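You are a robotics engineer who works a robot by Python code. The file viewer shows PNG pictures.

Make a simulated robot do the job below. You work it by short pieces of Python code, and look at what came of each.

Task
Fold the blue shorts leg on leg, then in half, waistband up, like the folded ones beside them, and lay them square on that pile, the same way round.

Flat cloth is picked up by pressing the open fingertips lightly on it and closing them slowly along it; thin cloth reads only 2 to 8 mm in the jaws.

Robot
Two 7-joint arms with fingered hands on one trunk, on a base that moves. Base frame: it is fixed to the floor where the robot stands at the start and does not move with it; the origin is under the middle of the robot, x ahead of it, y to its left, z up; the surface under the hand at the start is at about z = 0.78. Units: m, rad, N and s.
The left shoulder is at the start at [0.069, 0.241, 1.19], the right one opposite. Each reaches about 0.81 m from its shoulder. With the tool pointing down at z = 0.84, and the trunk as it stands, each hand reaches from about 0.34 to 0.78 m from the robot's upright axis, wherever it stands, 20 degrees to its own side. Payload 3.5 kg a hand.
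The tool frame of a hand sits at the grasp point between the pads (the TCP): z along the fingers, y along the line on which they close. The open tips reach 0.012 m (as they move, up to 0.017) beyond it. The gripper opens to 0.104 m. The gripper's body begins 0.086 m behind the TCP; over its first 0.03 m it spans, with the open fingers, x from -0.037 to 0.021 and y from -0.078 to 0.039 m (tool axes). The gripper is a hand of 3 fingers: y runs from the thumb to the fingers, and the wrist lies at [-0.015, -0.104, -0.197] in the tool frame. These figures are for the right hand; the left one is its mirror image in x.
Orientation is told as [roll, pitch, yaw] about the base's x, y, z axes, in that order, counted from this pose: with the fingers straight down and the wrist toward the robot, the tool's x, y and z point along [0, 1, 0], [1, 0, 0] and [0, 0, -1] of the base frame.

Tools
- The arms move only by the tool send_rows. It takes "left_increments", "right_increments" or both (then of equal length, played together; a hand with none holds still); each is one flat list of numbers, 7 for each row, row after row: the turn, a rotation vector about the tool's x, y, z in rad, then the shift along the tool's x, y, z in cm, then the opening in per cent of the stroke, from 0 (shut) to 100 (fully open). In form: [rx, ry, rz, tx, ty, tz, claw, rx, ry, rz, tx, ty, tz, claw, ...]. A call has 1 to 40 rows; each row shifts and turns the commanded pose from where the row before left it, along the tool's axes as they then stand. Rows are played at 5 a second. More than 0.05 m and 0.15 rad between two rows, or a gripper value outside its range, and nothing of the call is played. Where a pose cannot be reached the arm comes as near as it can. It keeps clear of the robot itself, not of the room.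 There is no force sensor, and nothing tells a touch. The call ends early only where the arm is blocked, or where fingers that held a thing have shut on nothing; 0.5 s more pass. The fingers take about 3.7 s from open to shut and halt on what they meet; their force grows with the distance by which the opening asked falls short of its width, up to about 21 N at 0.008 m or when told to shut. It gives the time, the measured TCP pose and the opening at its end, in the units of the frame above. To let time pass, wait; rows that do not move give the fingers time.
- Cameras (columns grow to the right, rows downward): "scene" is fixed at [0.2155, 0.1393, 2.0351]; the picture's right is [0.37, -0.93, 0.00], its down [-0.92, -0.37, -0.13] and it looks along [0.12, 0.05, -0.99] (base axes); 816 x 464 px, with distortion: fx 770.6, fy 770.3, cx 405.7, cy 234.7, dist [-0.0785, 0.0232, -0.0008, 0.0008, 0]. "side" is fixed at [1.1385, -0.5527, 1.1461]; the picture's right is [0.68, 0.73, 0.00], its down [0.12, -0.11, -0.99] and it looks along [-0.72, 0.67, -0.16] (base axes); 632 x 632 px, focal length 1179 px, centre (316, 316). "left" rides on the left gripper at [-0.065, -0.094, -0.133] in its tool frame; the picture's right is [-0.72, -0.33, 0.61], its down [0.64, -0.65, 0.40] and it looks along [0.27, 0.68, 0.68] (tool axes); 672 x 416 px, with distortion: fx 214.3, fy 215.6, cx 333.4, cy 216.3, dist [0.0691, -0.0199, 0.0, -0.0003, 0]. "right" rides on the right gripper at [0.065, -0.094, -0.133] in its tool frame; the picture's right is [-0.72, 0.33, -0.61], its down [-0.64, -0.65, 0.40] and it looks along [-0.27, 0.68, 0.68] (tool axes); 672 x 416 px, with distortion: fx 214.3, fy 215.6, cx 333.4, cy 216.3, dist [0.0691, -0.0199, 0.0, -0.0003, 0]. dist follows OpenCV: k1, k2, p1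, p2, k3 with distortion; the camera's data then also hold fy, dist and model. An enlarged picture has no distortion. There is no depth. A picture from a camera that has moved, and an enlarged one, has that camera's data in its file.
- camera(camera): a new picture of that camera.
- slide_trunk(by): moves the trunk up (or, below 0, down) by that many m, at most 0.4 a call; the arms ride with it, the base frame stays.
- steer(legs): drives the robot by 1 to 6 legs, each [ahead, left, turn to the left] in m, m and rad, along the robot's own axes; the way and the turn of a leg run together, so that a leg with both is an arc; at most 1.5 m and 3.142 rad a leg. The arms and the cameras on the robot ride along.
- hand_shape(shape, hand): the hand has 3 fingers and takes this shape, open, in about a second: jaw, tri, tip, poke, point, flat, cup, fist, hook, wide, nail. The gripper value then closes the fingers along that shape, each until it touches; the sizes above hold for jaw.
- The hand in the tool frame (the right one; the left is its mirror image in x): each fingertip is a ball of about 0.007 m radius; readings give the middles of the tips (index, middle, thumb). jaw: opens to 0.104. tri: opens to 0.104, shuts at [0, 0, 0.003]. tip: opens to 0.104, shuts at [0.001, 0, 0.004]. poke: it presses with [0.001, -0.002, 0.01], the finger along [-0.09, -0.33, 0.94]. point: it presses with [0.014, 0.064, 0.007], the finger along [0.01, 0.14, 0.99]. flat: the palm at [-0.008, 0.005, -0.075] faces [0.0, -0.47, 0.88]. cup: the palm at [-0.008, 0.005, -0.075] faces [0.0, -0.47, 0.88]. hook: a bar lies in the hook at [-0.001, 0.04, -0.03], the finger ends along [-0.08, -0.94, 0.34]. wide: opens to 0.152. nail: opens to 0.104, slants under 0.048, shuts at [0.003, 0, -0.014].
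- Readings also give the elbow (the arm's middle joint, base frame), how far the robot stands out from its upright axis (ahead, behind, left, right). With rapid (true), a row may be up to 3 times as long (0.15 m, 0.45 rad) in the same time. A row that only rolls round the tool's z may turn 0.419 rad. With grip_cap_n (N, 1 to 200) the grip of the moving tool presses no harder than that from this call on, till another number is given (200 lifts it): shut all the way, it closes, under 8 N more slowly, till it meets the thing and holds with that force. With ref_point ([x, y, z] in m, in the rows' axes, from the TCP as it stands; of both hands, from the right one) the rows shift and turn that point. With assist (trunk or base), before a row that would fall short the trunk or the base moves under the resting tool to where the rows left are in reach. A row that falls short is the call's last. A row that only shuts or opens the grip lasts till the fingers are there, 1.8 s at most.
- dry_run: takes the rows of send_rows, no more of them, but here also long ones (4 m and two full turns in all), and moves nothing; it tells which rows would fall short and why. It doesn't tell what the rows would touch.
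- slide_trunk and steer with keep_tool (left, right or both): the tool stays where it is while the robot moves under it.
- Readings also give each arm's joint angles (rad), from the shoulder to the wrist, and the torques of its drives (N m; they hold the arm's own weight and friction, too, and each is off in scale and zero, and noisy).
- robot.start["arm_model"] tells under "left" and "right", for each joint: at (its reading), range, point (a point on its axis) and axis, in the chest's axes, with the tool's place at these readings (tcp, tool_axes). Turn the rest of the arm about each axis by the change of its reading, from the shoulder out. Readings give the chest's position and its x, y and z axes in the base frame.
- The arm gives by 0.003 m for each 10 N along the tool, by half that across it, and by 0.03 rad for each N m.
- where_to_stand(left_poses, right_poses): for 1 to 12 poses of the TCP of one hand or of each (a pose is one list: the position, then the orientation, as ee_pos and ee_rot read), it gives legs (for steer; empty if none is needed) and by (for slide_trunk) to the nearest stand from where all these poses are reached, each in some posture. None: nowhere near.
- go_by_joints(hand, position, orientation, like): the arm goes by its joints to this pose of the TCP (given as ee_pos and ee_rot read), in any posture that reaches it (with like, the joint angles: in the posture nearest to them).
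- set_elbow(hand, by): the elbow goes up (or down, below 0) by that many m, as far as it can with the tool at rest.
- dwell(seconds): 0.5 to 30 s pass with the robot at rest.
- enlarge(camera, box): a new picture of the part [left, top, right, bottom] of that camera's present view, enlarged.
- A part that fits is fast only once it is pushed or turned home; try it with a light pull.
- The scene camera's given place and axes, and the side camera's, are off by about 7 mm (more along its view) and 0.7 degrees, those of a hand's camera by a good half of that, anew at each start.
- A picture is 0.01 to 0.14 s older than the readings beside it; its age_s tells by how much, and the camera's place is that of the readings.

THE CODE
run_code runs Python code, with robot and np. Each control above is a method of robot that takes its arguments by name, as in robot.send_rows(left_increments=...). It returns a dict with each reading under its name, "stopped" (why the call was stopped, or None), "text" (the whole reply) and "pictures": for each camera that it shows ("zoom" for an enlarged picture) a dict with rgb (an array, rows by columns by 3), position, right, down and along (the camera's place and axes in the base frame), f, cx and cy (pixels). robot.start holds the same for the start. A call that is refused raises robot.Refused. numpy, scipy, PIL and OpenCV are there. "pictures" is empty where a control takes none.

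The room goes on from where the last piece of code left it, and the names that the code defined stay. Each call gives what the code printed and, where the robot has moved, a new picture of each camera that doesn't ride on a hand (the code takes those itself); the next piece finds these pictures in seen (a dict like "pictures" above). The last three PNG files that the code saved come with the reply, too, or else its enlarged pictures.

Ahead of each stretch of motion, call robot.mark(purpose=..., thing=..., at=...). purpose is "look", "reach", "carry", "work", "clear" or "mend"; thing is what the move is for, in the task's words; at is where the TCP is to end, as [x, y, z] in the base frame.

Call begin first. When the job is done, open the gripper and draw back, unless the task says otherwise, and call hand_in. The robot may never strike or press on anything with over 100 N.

Request:
begin()

```text
The code runs in /workdir/runs/start0.
time: 0.0
left_ee_pos: [0.3994, 0.3601, 1.0448]
left_ee_rot: [0.004, 0.0, -0.003]
left_opening: 0.1036
left_shape: jaw
left_fingertips: [[-0.0059, 0.058, 0.0026], [0.0099, 0.0589, 0.0036], [0.0003, -0.0585, 0.0019]]
left_joint angles: [0.286, 1.194, 0.279, 2.388, 1.168, -1.648, 0.653]
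left_joint torques: [5.25, 8.91, 4.19, 0.26, -0.3, 0.49, 0.13]
left_elbow: [0.112, 0.524, 1.092]
right_ee_pos: [0.4715, -0.0331, 1.1368]
right_ee_rot: [0.0, -0.002, 0.0]
right_opening: 0.1036
right_shape: jaw
right_fingertips: [[0.005, 0.0582, 0.0029], [-0.0118, 0.0592, 0.0043], [0.0001, -0.0589, 0.0018]]
right_joint angles: [2.011, 0.368, -1.408, 1.911, 1.278, -1.707, 1.497]
right_joint torques: [13.1, 1.12, 5.75, -1.29, -0.61, 0.08, -0.13]
right_elbow: [0.347, -0.323, 1.281]
trunk travel left (down, up): [-0.287, 0.467]
robot x, y, heading: [0.0003, -0.0001, 0.003]
stands out: [0.55, 0.24, 0.6, 0.38]
chest position: [0.0497, 0.0, 1.193]
chest axes: [[0.9904, 0.0, -0.138], [0.0, 1.0, 0.0], [0.138, 0.0, 0.9904]]
at 0 s; pictures: scene, side
```

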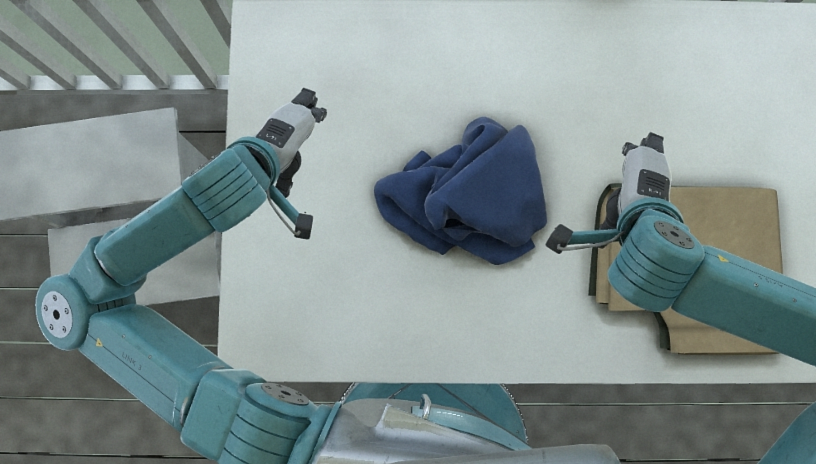

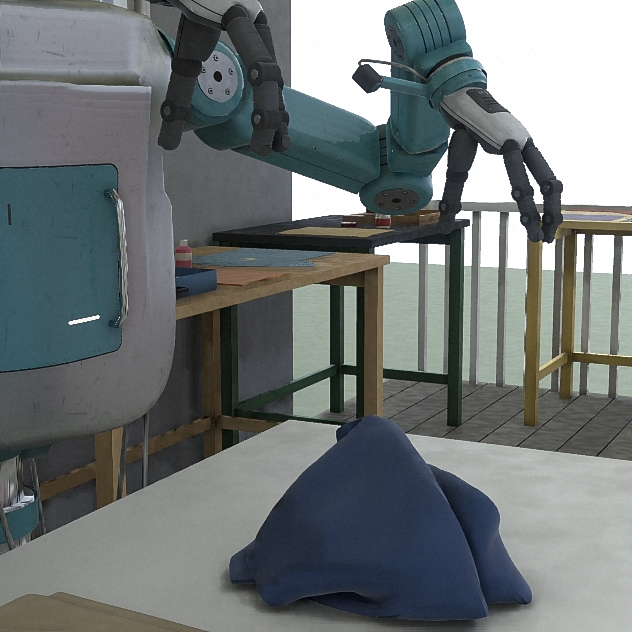

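```python
from PIL import Image
import cv2, json
print(robot.start.keys())
for k,v in robot.start['pictures'].items():
    print(k,{a:(b if a!='rgb' else b.shape) for a,b in v.items()})
print(robot.start['arm_model'])
def save(p,name):
    Image.fromarray(p['rgb'] if isinstance(p,dict) else p).save(name)
r=robot.enlarge(camera='scene',box=[350,95,580,285]); save(r['pictures']['zoom'],'a.png'); print({a:(b if a!='rgb' else b.shape) for a,b in r['pictures']['zoom'].items()})
r=robot.enlarge(camera='scene',box=[570,160,816,380]); save(r['pictures']['zoom'],'b.png')
r=robot.camera(camera='right'); save(r['pictures']['right'],'c.png')
```

```text
dict_keys(['stopped', 'text', 'time', 'left_ee_pos', 'left_ee_rot', 'left_opening', 'left_shape', 'left_fingertips', 'left_joint angles', 'left_joint torques', 'left_elbow', 'right_ee_pos', 'right_ee_rot', 'right_opening', 'right_shape', 'right_fingertips', 'right_joint angles', 'right_joint torques', 'right_elbow', 'trunk travel left (down, up)', 'robot x, y, heading', 'stands out', 'chest position', 'chest axes', 'pictures', 'arm_model'])
scene {'position': array([0.2155, 0.1393, 2.0351]), 'right': array([ 0.3733, -0.9277,  0.    ]), 'down': array([-0.9195, -0.37  , -0.1326]), 'along': array([ 0.123 ,  0.0495, -0.9912]), 'f': 770.6, 'cx': 405.7, 'cy': 234.7, 'fy': 770.3, 'dist': array([-0.0785,  0.0232, -0.0008,  0.0008,  0.    ]), 'model': 'radial', 'age_s': 0.113, 'rgb': (464, 816, 3)}
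right {'position': array([0.3756, 0.0317, 1.2696]), 'right': array([ 0.3245, -0.719 ,  0.6147]), 'down': array([-0.6531, -0.6403, -0.4042]), 'along': array([ 0.6843, -0.2703, -0.6773]), 'f': 214.3, 'cx': 333.4, 'cy': 216.3, 'fy': 215.6, 'dist': array([ 0.0691, -0.0199,  0.    , -0.0003,  0.    ]), 'model': 'radial', 'age_s': 0.131, 'rgb': (416, 672, 3)}
left {'position': array([0.3047, 0.2945, 1.1779]), 'right': array([-0.3295, -0.7169, -0.6144]), 'down': array([-0.6501,  0.6441, -0.403 ]), 'along': array([ 0.6846,  0.2666, -0.6783]), 'f': 214.3, 'cx': 333.4, 'cy': 216.3, 'fy': 215.6, 'dist': array([ 0.0691, -0.0199,  0.    , -0.0003,  0.    ]), 'model': 'radial', 'age_s': 0.122, 'rgb': (416, 672, 3)}
side {'position': array([ 1.1385, -0.5527,  1.1461]), 'right': array([0.6796, 0.7336, 0.    ]), 'down': array([ 0.1158, -0.1073, -0.9875]), 'along': array([-0.7244,  0.6711, -0.1578]), 'f': 1179.3, 'cx': 316.0, 'cy': 316.0, 'age_s': 0.121, 'rgb': (632, 632, 3)}
{'left': {'at': [0.28658, 1.19381, 0.27943, 2.38813, 1.16675, -1.64794, 0.65223], 'range': [[-1.15192, 2.96706], [-0.40143, 2.56563], [-2.56563, 2.56563], [0.03491, 2.51327], [-2.86234, 2.86234], [-2.00713, 2.00713], [-3.00197, 3.00197]], 'point': [[0.02, 0.1735, 0.0], [0.02, 0.2405, 0.0], [0.0294, 0.3246, -0.0319], [0.0758, 0.5239, -0.0916], [0.1407, 0.49, -0.0332], [0.2363, 0.3748, 0.0826], [0.2752, 0.3749, 0.0436]], 'axis': [[0.0, -1.0, 0.0], [0.9592, 0.0, 0.2826], [-0.104, -0.9298, 0.3531], [0.5171, -0.3538, -0.7794], [-0.5054, 0.6086, -0.6117], [-0.4319, -0.7921, -0.4313], [-0.7058, -0.0009, 0.7084]], 'slides': [False, False, False, False, False, False, False], 'tcp': [0.3668, 0.3601, -0.0985], 'tool_axes': [[0.0024, 1.0, 0.0036], [0.9905, -0.0029, 0.1373], [0.1373, 0.0033, -0.9905]]}, 'right': {'at': [2.01114,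 0.36792, -1.40778, 1.91131, 1.27758, -1.70676, 1.49697], 'range': [[-1.15192, 2.96706], [-0.40143, 2.56563], [-2.56563, 2.56563], [0.03491, 2.51327], [-2.86234, 2.86234], [-2.00713, 2.00713], [-3.00197, 3.00197]], 'point': [[0.02, -0.1735, 0.0], [0.02, -0.2405, 0.0], [0.0964, -0.2731, 0.036], [0.2818, -0.3225, 0.1285], [0.3031, -0.2354, 0.1553], [0.2947, -0.0484, 0.1834], [0.3336, -0.0483, 0.1445]], 'axis': [[0.0, -1.0, 0.0], [0.4262, 0.0, -0.9046], [0.8441, -0.3596, 0.3977], [-0.4733, -0.1514, 0.8678], [-0.0445, 0.988, 0.1481], [0.7054, -0.0739, 0.7049], [0.7069, 0.0006, -0.7073]], 'slides': [False, False, False, False, False, False, False], 'tcp': [0.4255, -0.0331, 0.0025], 'tool_axes': [[-0.0003, 1.0, 0.0006], [0.9903, 0.0002, 0.1389], [0.1389, 0.0006, -0.9903]]}}
{'position': array([0.2155, 0.1393, 2.0351]), 'right': array([ 0.3733, -0.9277,  0.    ]), 'down': array([-0.9195, -0.37  , -0.1326]), 'along': array([ 0.123 ,  0.0495, -0.9912]), 'f': 1851.1, 'cx': 264.5, 'cy': 337.4, 'age_s': 0.113, 'rgb': (459, 816, 3)}
at 0 s; pictures: a.png, b.png, c.png
```

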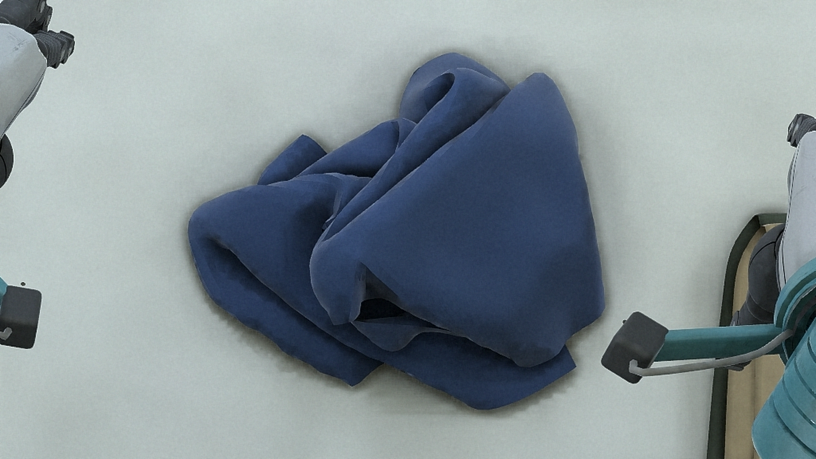

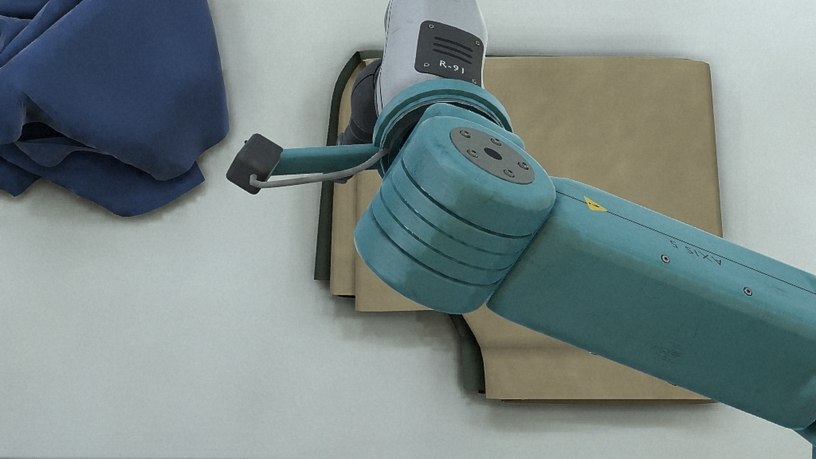

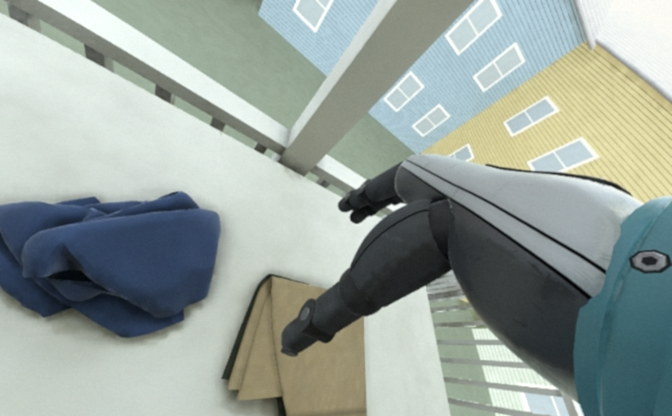

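```python
r=robot.camera(camera='left'); save(r['pictures']['left'],'a.png')
r=robot.enlarge(camera='side',box=[200,390,560,632]); save(r['pictures']['zoom'],'b.png')
r=robot.enlarge(camera='right',box=[0,160,300,416]); save(r['pictures']['zoom'],'c.png')
```

```text
at 0 s; pictures: a.png, b.png, c.png
```

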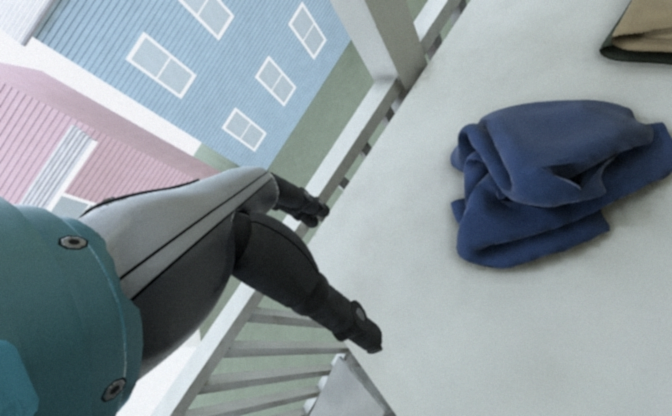

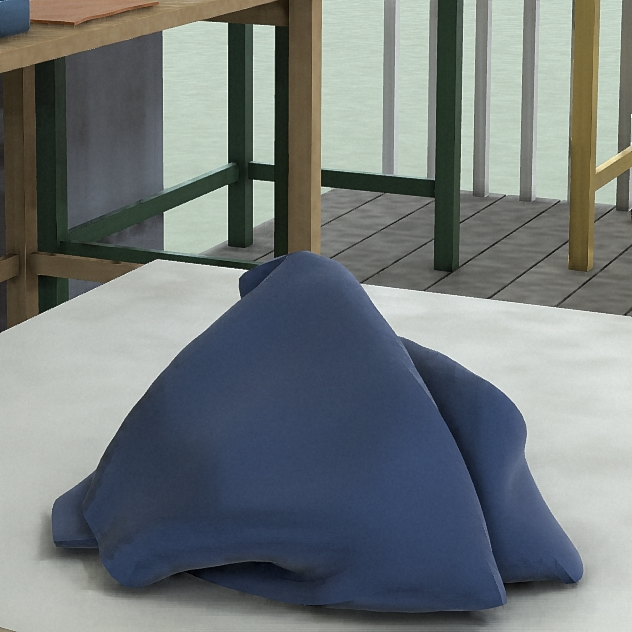

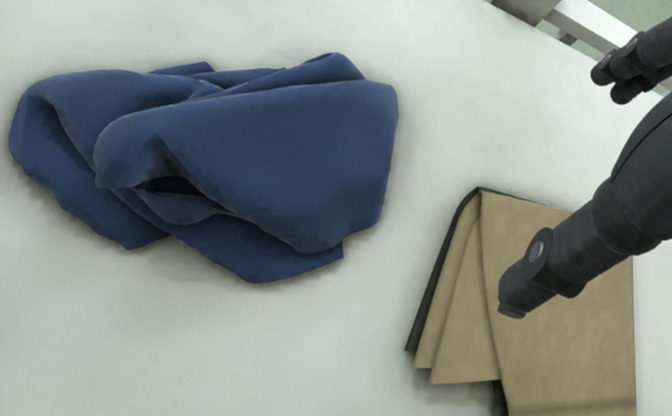

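```python
def proj(p,X):
    X=np.atleast_2d(np.array(X,float)); d=X-p['position']
    z=d@p['along']; x=d@p['right']/z; y=d@p['down']/z
    if 'dist' in p and p['dist'] is not None:
        k1,k2,p1,p2,k3=p['dist']; r2=x*x+y*y; s=1+k1*r2+k2*r2*r2+k3*r2**3
        x,y=x*s+2*p1*x*y+p2*(r2+2*x*x), y*s+p1*(r2+2*y*y)+2*p2*x*y
    return np.stack([p['f']*x+p['cx'],p.get('fy',p['f'])*y+p['cy']],-1)
def ray(p,uv):
    K=np.array([[p['f'],0,p['cx']],[0,p.get('fy',p['f']),p['cy']],[0,0,1]],float)
    D=np.array(p['dist'],float) if 'dist' in p and p['dist'] is not None else np.zeros(5)
    n=cv2.undistortPointsIter(np.array([[uv]],float),K,D,None,None,(3,100,1e-9))[0,0]
    d=n[0]*p['right']+n[1]*p['down']+p['along']; return d/np.linalg.norm(d)
def hit(p,uv,z=0.78):
    d=ray(p,uv); return p['position']+d*(z-p['position'][2])/d[2]
def tri(*obs):
    A=np.zeros((3,3));b=np.zeros(3)
    for p,uv in obs:
        d=ray(p,uv);M=np.eye(3)-np.outer(d,d);A+=M;b+=M@p['position']
    X=np.linalg.solve(A,b)
    return X,[float(np.linalg.norm(np.cross(X-p['position'],ray(p,uv)))) for p,uv in obs]
S0=robot.start['pictures']['scene']
for uv in [(218,382),(816,383),(233,0),(500,382)]:
    print(uv,hit(S0,uv))
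a=hit(S0,(218,382));b=hit(S0,(816,383));U=(b-a)/np.linalg.norm(b-a);V=np.array([-U[1],U[0],0]);print(U,V,np.degrees(np.arctan2(V[1],V[0])))
def T(X): X=np.array(X,float); return np.array([X[...,:2]@U[:2],X[...,:2]@V[:2],X[...,2]]).T
def B(u,v,z): return u*U+v*V+np.array([0,0,z])
for uv in [(218,382),(816,383),(233,0),(816,3),(374,190),(547,222),(485,117),(500,264),(777,190),(775,352),(670,352),(608,310),(590,295),(610,184)]:
    print(uv,T(hit(S0,uv)).round(3))
from PIL import ImageDraw
def ortho(p,u0,u1,v0,v1,z=0.78,res=0.001,grid=0.05):
    us=np.arange(u0,u1,res);vs=np.arange(v1,v0,-res)
    uu,vv=np.meshgrid(us,vs)
    X=uu[...,None]*U+vv[...,None]*V+np.array([0,0,z])
    q=proj(p,X.reshape(-1,3)).reshape(len(vs),len(us),2).astype(np.float32)
    im=cv2.remap(np.ascontiguousarray(p['rgb']),q[...,0],q[...,1],cv2.INTER_CUBIC)
    I=Image.fromarray(im);d=ImageDraw.Draw(I,'RGBA')
    if grid:
        for u in np.arange(np.ceil(u0/grid)*grid,u1,grid):
            x=(u-u0)/res;d.line([(x,0),(x,im.shape[0])],fill=(255,0,0,60));d.text((x+2,2),'%.2f'%u,fill=(200,0,0,255))
        for v in np.arange(np.ceil(v0/grid)*grid,v1,grid):
            y=(v1-v)/res;d.line([(0,y),(im.shape[1],y)],fill=(255,0,0,60));d.text((2,y+2),'%.2f'%v,fill=(200,0,0,255))
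    return np.array(I)
save(ortho(S0,-0.45,0.7,0.1,0.85),'a.png')
```

```text
(218, 382) [0.0352191  0.39362242 0.78      ]
(816, 383) [ 0.39425483 -0.51323998  0.78      ]
(233, 0) [0.64008802 0.6328571  0.78      ]
(500, 382) [ 0.20594157 -0.02800052  0.78      ]
[ 3.68109936e-01 -9.29782273e-01  2.27656520e-16] [0.92978227 0.36810994 0.        ] 21.59909929742044
(218, 382) [-0.353  0.178  0.78 ]
(816, 383) [0.622 0.178 0.78 ]
(233, 0) [-0.353  0.828  0.78 ]
(816, 3) [0.668 0.835 0.78 ]
(374, 190) [-0.104  0.494  0.78 ]
(547, 222) [0.182 0.442 0.78 ]
(485, 117) [0.081 0.62  0.78 ]
(500, 264) [0.103 0.372 0.78 ]
(777, 190) [0.574 0.499 0.78 ]
(775, 352) [0.555 0.228 0.78 ]
(670, 352) [0.38  0.229 0.78 ]
(608, 310) [0.279 0.297 0.78 ]
(590, 295) [0.25  0.322 0.78 ]
(610, 184) [0.289 0.507 0.78 ]
at 0 s; pictures: a.png
```

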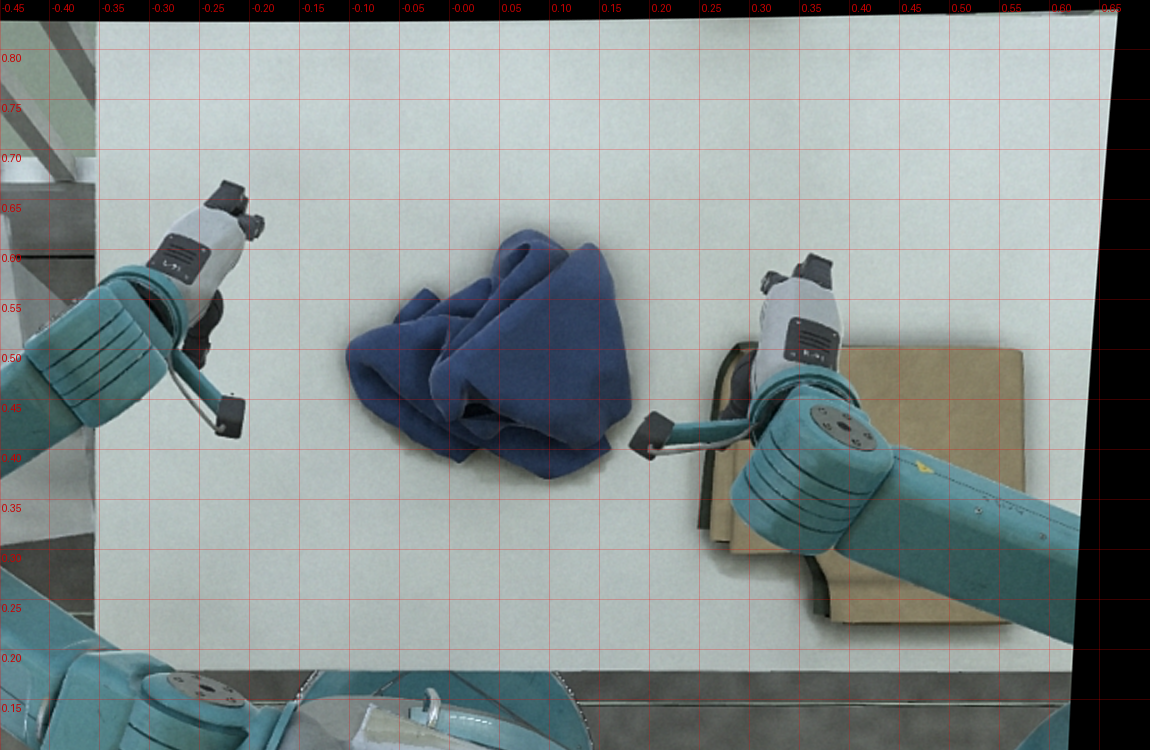

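```python
def enh(im,g=0.6,scale=1):
    x=(np.clip(im.astype(float)/255*1.5,0,1)**g*255).astype(np.uint8)
    if scale!=1: x=cv2.resize(x,None,fx=scale,fy=scale,interpolation=cv2.INTER_CUBIC)
    return x
Z={}
r=robot.enlarge(camera='scene',box=[400,180,550,270]); Z['a']=r['pictures']['zoom']; save(enh(Z['a']['rgb'],scale=1.5),'a.png')
r=robot.enlarge(camera='scene',box=[380,110,540,200]); Z['b']=r['pictures']['zoom']; save(enh(Z['b']['rgb'],scale=1.5),'b.png')
r=robot.enlarge(camera='left',box=[440,90,672,280]); Z['c']=r['pictures']['zoom']; save(enh(Z['c']['rgb'],scale=1.8),'c.png')
```

```text
at 0 s; pictures: a.png, b.png, c.png
```

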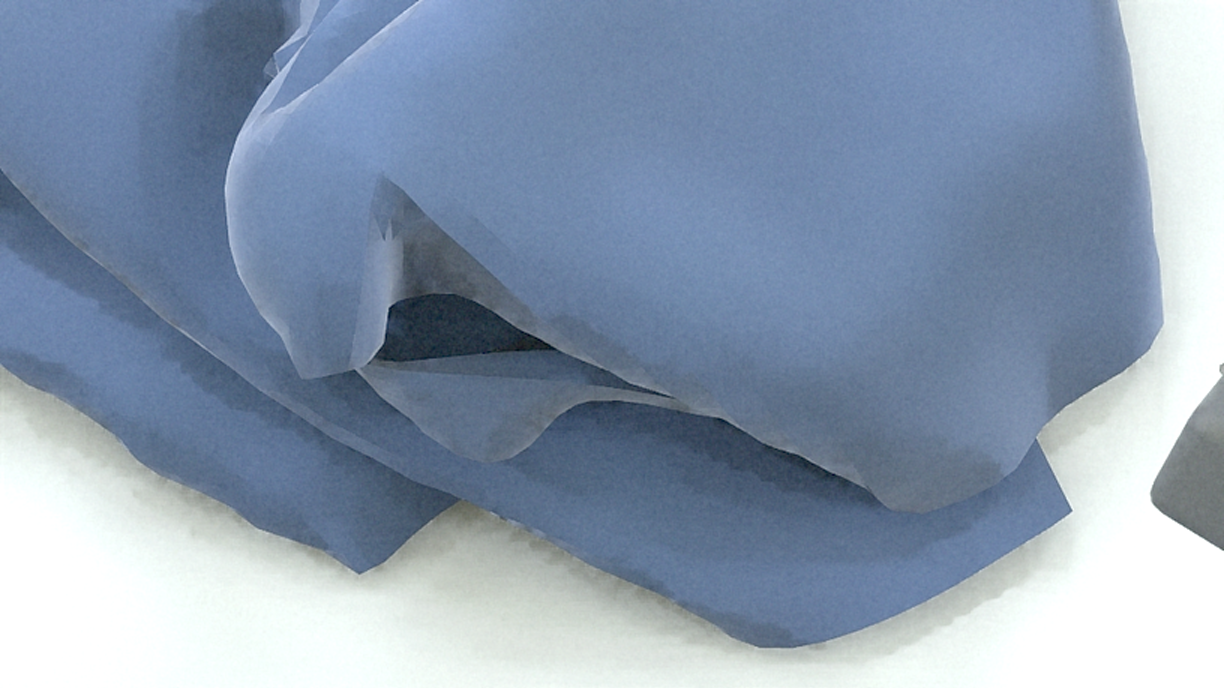

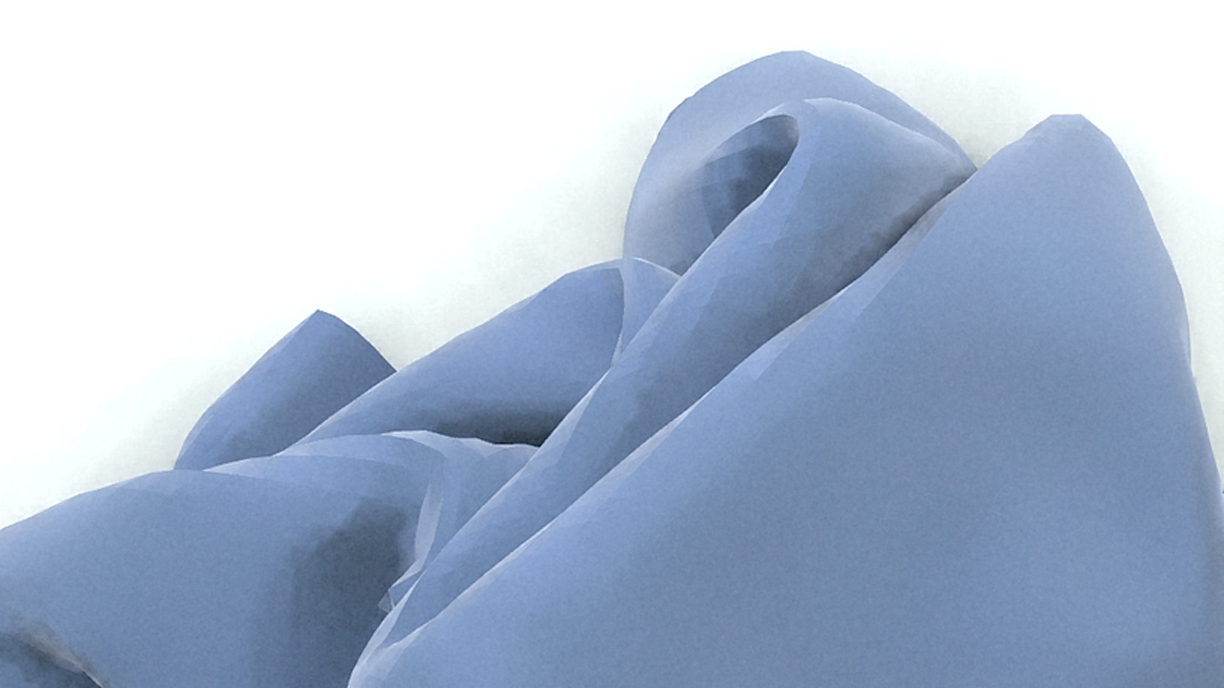

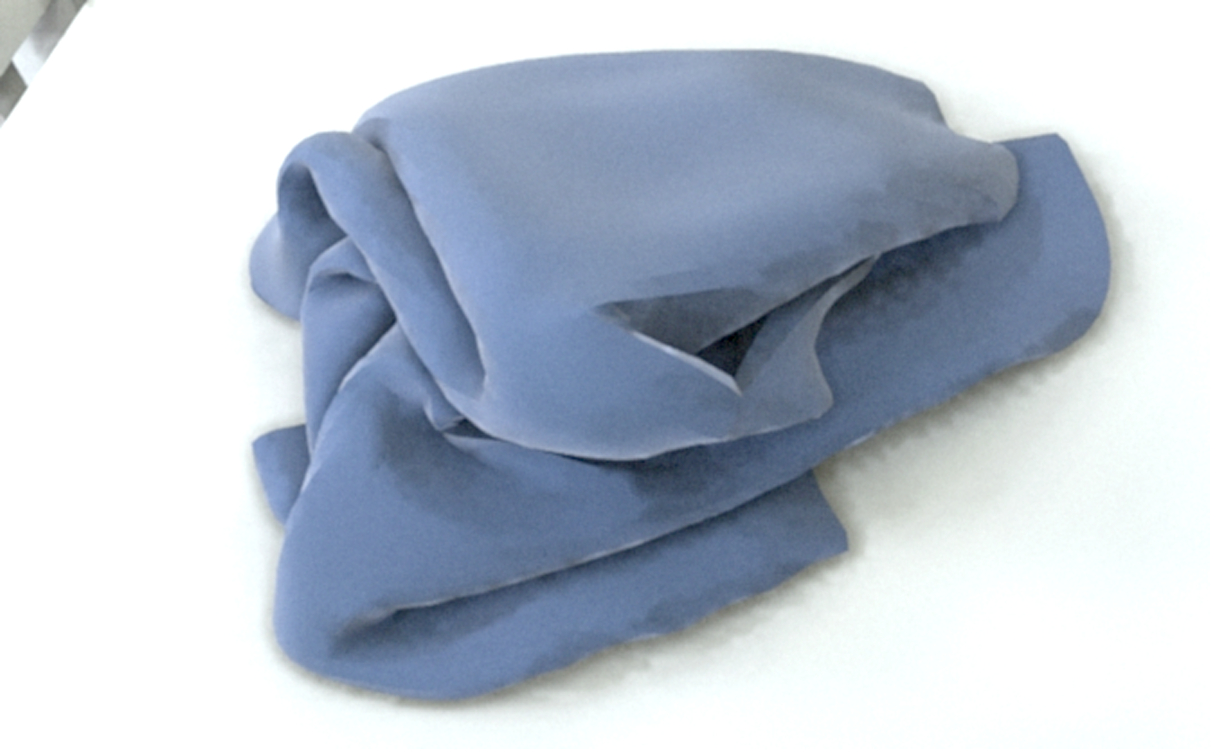

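```python
pts={'P1':(('a',(382,175)),(598,306)),'P2':(('a',(310,378)),(738,392)),'P3':(('a',(490,460)),(830,410)),'P4':(('a',(905,510)),(1005,218)),'P5':(('a',(1163,330)),(930,85)),'P6':(('a',(1071,511)),(1057,135)),'P7':(('a',(360,573)),(848,548)),'P8':(('b',(318,311)),(252,441)),'P9':(('b',(780,120)),(300,168)),'P10':(('b',(385,605)),(445,432))}
PP={}
for k,((z,s),l) in pts.items():
    X,e=tri((Z[z],np.array(s)/1.5),(Z['c'],np.array(l)/1.8)); PP[k]=X; print(k,X.round(3),T(X).round(3),np.round(e,4))
r=robot.enlarge(camera='side',box=[200,390,560,632]); Z['s']=r['pictures']['zoom']
r=robot.enlarge(camera='right',box=[0,160,300,416]); Z['r']=r['pictures']['zoom']
def draw(p,P,scale=1.5,e=True):
    im=enh(p['rgb'],scale=scale) if e else cv2.resize(p['rgb'],None,fx=scale,fy=scale,interpolation=cv2.INTER_CUBIC)
    I=Image.fromarray(im);d=ImageDraw.Draw(I)
    for k,X in P.items():
        x,y=proj(p,X)[0]*scale; d.ellipse([x-3,y-3,x+3,y+3],outline='red'); d.text((x+5,y-5),k,fill='red')
    return np.array(I)
save(draw(Z['s'],PP),'a.png');save(draw(Z['r'],PP,2),'b.png')
```

```text
P1 [0.427 0.161 0.895] [0.007 0.456 0.895] [0.0036 0.0036]
P2 [0.388 0.16  0.886] [-0.006  0.42   0.886] [0.0063 0.0063]
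P3 [0.395 0.119 0.811] [0.035 0.411 0.811] [0.0039 0.0039]
P4 [0.421 0.032 0.785] [0.126 0.403 0.785] [0.0032 0.0032]
P5 [ 0.477 -0.008  0.778] [0.183 0.44  0.778] [0. 0.]
P6 [ 0.435 -0.002  0.779] [0.162 0.404 0.779] [0.0031 0.0031]
P7 [0.368 0.135 0.771] [0.01  0.392 0.771] [0.0047 0.0047]
P8 [0.509 0.232 0.807] [-0.028  0.558  0.807] [0.0039 0.0039]
P9 [0.567 0.151 0.859] [0.068 0.583 0.859] [0.0001 0.0001]
P10 [0.45  0.192 0.834] [-0.013  0.489  0.834] [0.0038 0.0038]
at 0 s; pictures: a.png, b.png
```

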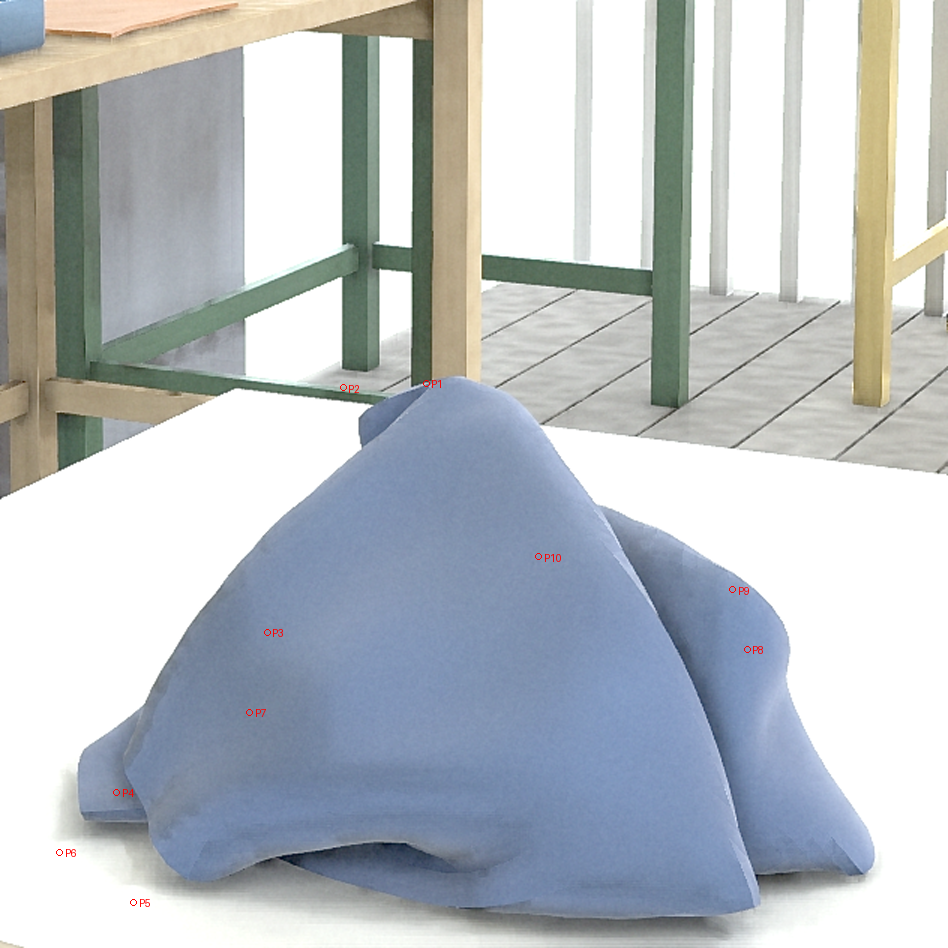

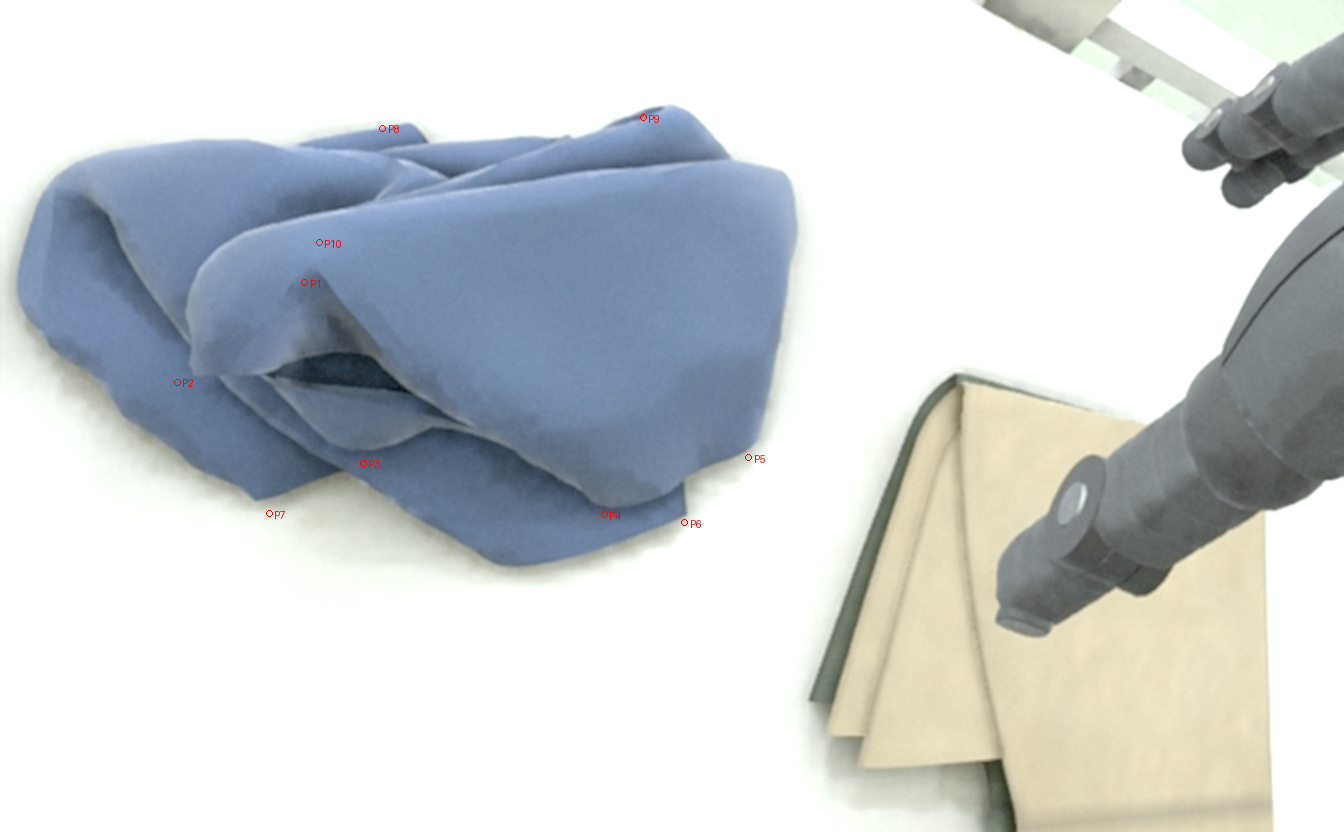

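```python
from scipy.spatial.transform import Rotation as Rot, Slerp
R0=np.array([[0,1,0],[1,0,0],[0,0,-1.]]).T
def RM(rpy): return Rot.from_euler('xyz',rpy).as_matrix()@R0
def RPY(R): return Rot.from_matrix(R@R0.T).as_euler('xyz')
st=dict(robot.start)
def pose(h,s=None):
    s=s or st
    return np.array(s[h+'_ee_pos'],float),RM(s[h+'_ee_rot'])
def tips(h,s=None):
    s=s or st
    p,R=pose(h,s); return p+np.array(s[h+'_fingertips'])@R.T
P={}
for h in ['left','right']:
    for n,X in zip('imt',tips(h)): P[h[0]+n]=X
r=robot.enlarge(camera='side',box=[420,120,580,280]); Z['sl']=r['pictures']['zoom']; save(draw(Z['sl'],P,1.3),'a.png')
r=robot.enlarge(camera='side',box=[140,20,310,190]); Z['sr']=r['pictures']['zoom']; save(draw(Z['sr'],P,1.3),'b.png')
r=robot.enlarge(camera='scene',box=[240,70,690,260]); Z['ch']=r['pictures']['zoom']; 
P['lc']=robot.start['pictures']['left']['position'];P['rc']=robot.start['pictures']['right']['position']
save(draw(Z['ch'],P,1.7),'c.png')
```

```text
at 0 s; pictures: a.png, b.png, c.png
```

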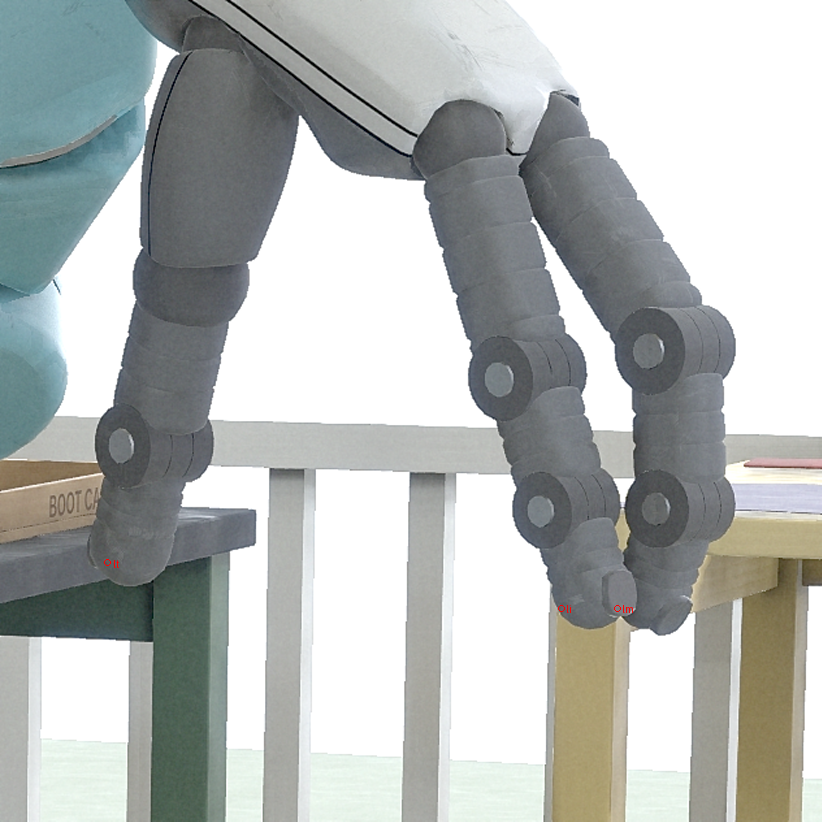

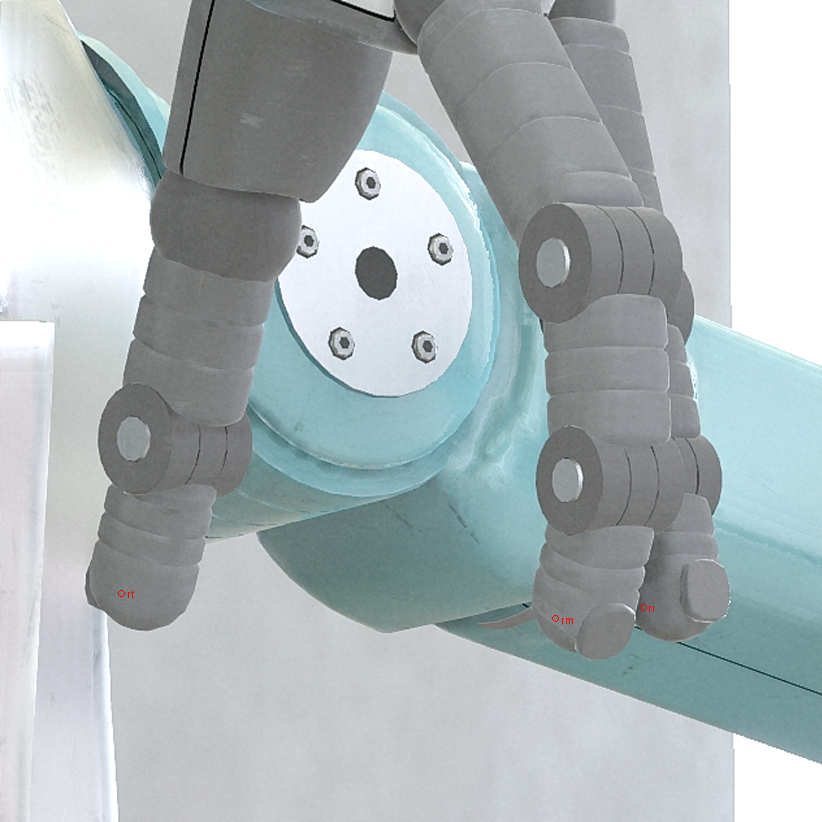

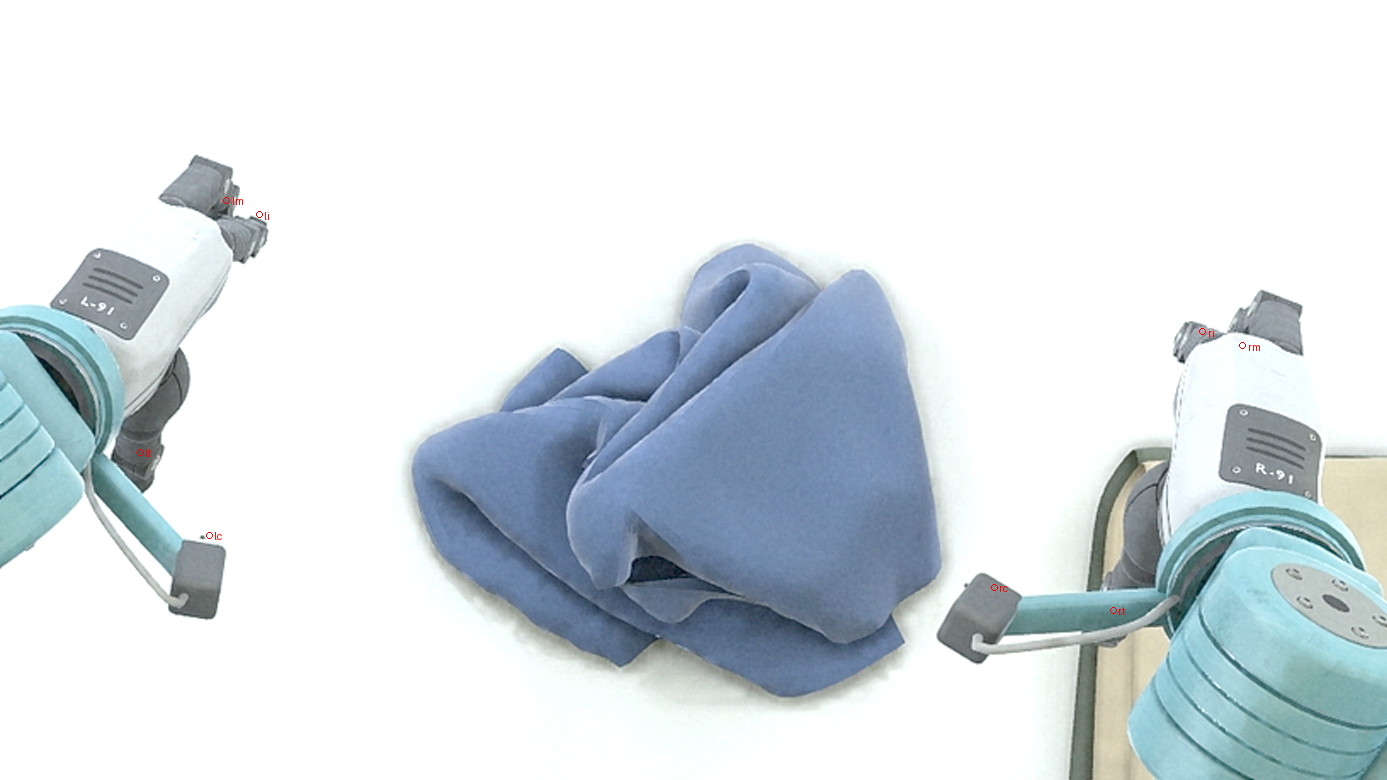

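```python
from scipy.interpolate import PchipInterpolator
TY=np.arctan2(V[1],V[0])
OPEN={'left':100.,'right':100.}
def upd(r):
    for k,v in r.items():
        if k not in('pictures','text'): st[k]=v
    return r
def cur(h):
    return np.r_[st[h+'_ee_pos'],st[h+'_ee_rot'],OPEN[h]]
def W(n,pos=None,rpy=None,o=None):
    return (n,None if pos is None else np.array(pos,float),None if rpy is None else np.radians(rpy),o)
def samples(h,wps,start=None):
    k=[0];P=[cur(h) if start is None else np.array(start,float)]
    for n,pos,rpy,o in wps:
        q=P[-1].copy()
        if pos is not None:q[:3]=pos
        if rpy is not None:q[3:6]=rpy
        if o is not None:q[6]=o
        k.append(k[-1]+n);P.append(q)
    k=np.array(k,float);P=np.array(P)
    f=PchipInterpolator(np.r_[-1,k,k[-1]+1],np.vstack([P[0],P,P[-1]]))
    t=np.arange(0,k[-1]+1);S=f(t);S[:,6]=np.interp(t,k,P[:,6])
    return S
def rows(S):
    out=[]
    for a,b in zip(S[:-1],S[1:]):
        Ra,Rb=RM(a[3:6]),RM(b[3:6])
        out.append(np.r_[Rot.from_matrix(Ra.T@Rb).as_rotvec(),Ra.T@(b[:3]-a[:3])*100,np.clip(b[6],0,100)])
    return np.array(out)
def show(r=None):
    for h in['left','right']:
        print(h,'T',T(st[h+'_ee_pos']).round(4),'rpy',np.degrees(st[h+'_ee_rot']).round(1),'open',st[h+'_opening'],'elb',T(st[h+'_elbow']).round(2),'q',np.round(st[h+' joint angles'] if h+' joint angles' in st else st[h+'_joint angles'],2))
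    print('t',st['time'],'stopped',st.get('stopped'),'chest',st['chest position'])
def move(left=None,right=None,dry=False,SS=None,**kw):
    if SS is None:
        SS={}
        if left is not None: SS['left']=samples('left',left)
        if right is not None: SS['right']=samples('right',right)
    n=max(len(s) for s in SS.values())
    SS={h:np.vstack([s]+[s[-1:]]*(n-len(s))) for h,s in SS.items()}
    RR={h:rows(s) for h,s in SS.items()}
    for h,x in RR.items():
        mt,mr=np.linalg.norm(x[:,3:6],axis=1).max(),np.linalg.norm(x[:,:3],axis=1).max()
        if dry or mt>5 or mr>.15: print(h,'rows',len(x),'max step',mt.round(2),mr.round(3))
    if dry:
        if n-1>40:
            idx=np.unique(np.linspace(0,n-1,41).round().astype(int)); RR={h:rows(s[idx]) for h,s in SS.items()}
        r=robot.dry_run(**{h+'_increments':x.ravel().tolist() for h,x in RR.items()}); print(r['text']); return r
    for i in range(0,n-1,40):
        r=robot.send_rows(**{h+'_increments':x[i:i+40].ravel().tolist() for h,x in RR.items()},**kw); upd(r)
        for h,x in RR.items(): OPEN[h]=x[i:i+40][-1,6]
        if r['stopped']: print(r['text']); break
    show(); return r
X,e=tri((Z['s'],np.array((465,378))/1.5),(Z['a'],np.array((330,150))/1.5));print(X,T(X),e)
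g=np.array([0.420,0.165,0.868])
move(left=[W(7,g+[0,0.02,0.085],[0,0,-55],90),W(5,g,[0,0,-60],85),W(8,o=0),W(22,B(-0.03,0.5,1.40),[0,0,-60])],dry=True)
```

```text
[0.42759112 0.17362383 0.89423408] [-0.00403182  0.4614793   0.89423408] [0.003910257570831992, 0.003910257570832043]
left rows 42 max step 3.93 0.196
every row is in reach
left fingertips at the last pose, as now bent (base frame): [[0.478, 0.159, 1.397], [0.493, 0.166, 1.396], [0.424, 0.263, 1.398]]
at 0 s; pictures: scene, side
```

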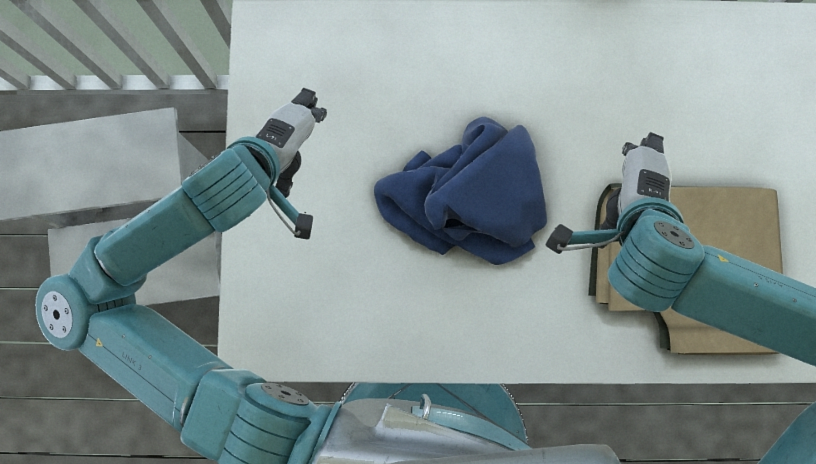

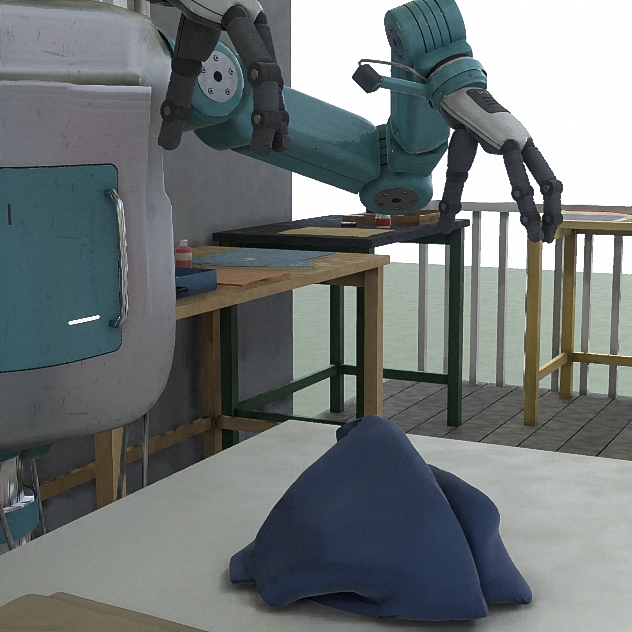

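```python
g=np.array([0.420,0.168,0.868])
robot.mark(purpose='reach',thing='blue shorts',at=g.tolist())
r=move(left=[W(9,g+[0,0.015,0.075],[0,0,-52],85),W(5,g,[0,0,-60],75)])
r=move(left=[W(1,o=0),W(3)])
print(r['text'])
r=robot.camera(camera='left'); save(r['pictures']['left'],'a.png')
```

```text
left T [-0.0015  0.452   0.8679] rpy [ -0.1   0.2 -60.1] open 0.0783 elb [-0.35  0.33  1.  ] q [ 0.55  0.8  -0.58  2.11  1.09 -1.25 -0.23]
right T [0.2044 0.4262 1.1368] rpy [ 0.  -0.1  0. ] open 0.1036 elb [0.43 0.2  1.28] q [ 2.01  0.37 -1.41  1.91  1.28 -1.71  1.5 ]
t 3.3 stopped None chest [0.0497, 0.0, 1.193]
left T [-0.0015  0.452   0.8681] rpy [ -0.1   0.2 -60.1] open 0.0 elb [-0.35  0.33  1.  ] q [ 0.55  0.8  -0.58  2.11  1.09 -1.25 -0.23]
right T [0.2044 0.4262 1.1368] rpy [ 0.  -0.1  0. ] open 0.1036 elb [0.43 0.2  1.28] q [ 2.01  0.37 -1.41  1.91  1.28 -1.71  1.5 ]
t 7.2 stopped None chest [0.0497, 0.0, 1.193]
time: 7.2
left_ee_pos: [0.4197, 0.1678, 0.8681]
left_ee_rot: [-0.002, 0.003, -1.049]
left_opening: 0.0
left_shape: jaw
left_fingertips: [[-0.0064, 0.0014, 0.0038], [0.0099, 0.001, 0.0042], [0.0016, -0.0138, 0.004]]
left_joint angles: [0.548, 0.805, -0.578, 2.11, 1.089, -1.251, -0.23]
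left_joint torques: [8.14, 4.64, 4.15, 3.09, 0.2, 0.45, 0.14]
left_elbow: [0.179, 0.447, 0.998]
right_ee_pos: [0.4715, -0.0332, 1.1368]
right_ee_rot: [0.0, -0.002, 0.0]
right_opening: 0.1036
right_shape: jaw
right_fingertips: [[0.005, 0.0582, 0.0029], [-0.0118, 0.0592, 0.0043], [0.0001, -0.0589, 0.0018]]
right_joint angles: [2.011, 0.368, -1.408, 1.911, 1.278, -1.707, 1.497]
right_joint torques: [13.06, 1.01, 6.02, -1.76, -0.63, 0.07, -0.11]
right_elbow: [0.347, -0.323, 1.281]
left joints allow a turn about the tool's z of: [3.316, -1.745]
trunk travel left (down, up): [-0.287, 0.467]
robot x, y, heading: [0.0003, -0.0001, 0.003]
stands out: [0.55, 0.24, 0.52, 0.38]
chest position: [0.0497, 0.0, 1.193]
chest axes: [[0.9904, 0.0, -0.138], [0.0, 1.0, 0.0], [0.138, 0.0, 0.9904]]
at 7 s; pictures: scene, side, a.png
```

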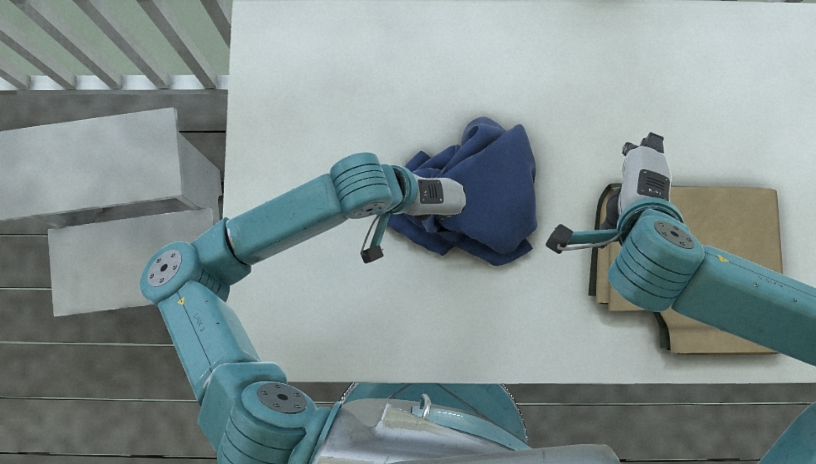

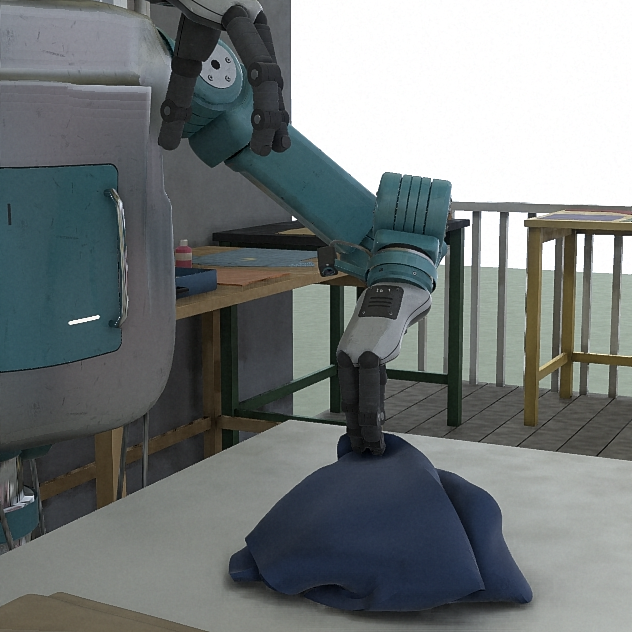

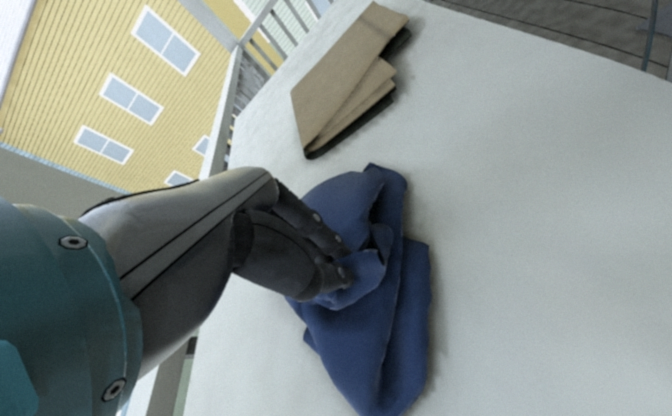

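```python
r=robot.enlarge(camera='left',box=[270,200,420,330]); save(enh(r['pictures']['zoom']['rgb'],scale=1.3),'a.png')
r=robot.enlarge(camera='side',box=[300,390,440,500]); save(enh(r['pictures']['zoom']['rgb']),'b.png')
r=robot.enlarge(camera='left',box=[270,0,430,170]); Z['pileL']=r['pictures']['zoom']; save(cv2.resize(r['pictures']['zoom']['rgb'],None,fx=1.5,fy=1.5,interpolation=cv2.INTER_CUBIC),'c.png')
```

```text
at 7 s; pictures: a.png, b.png, c.png
```

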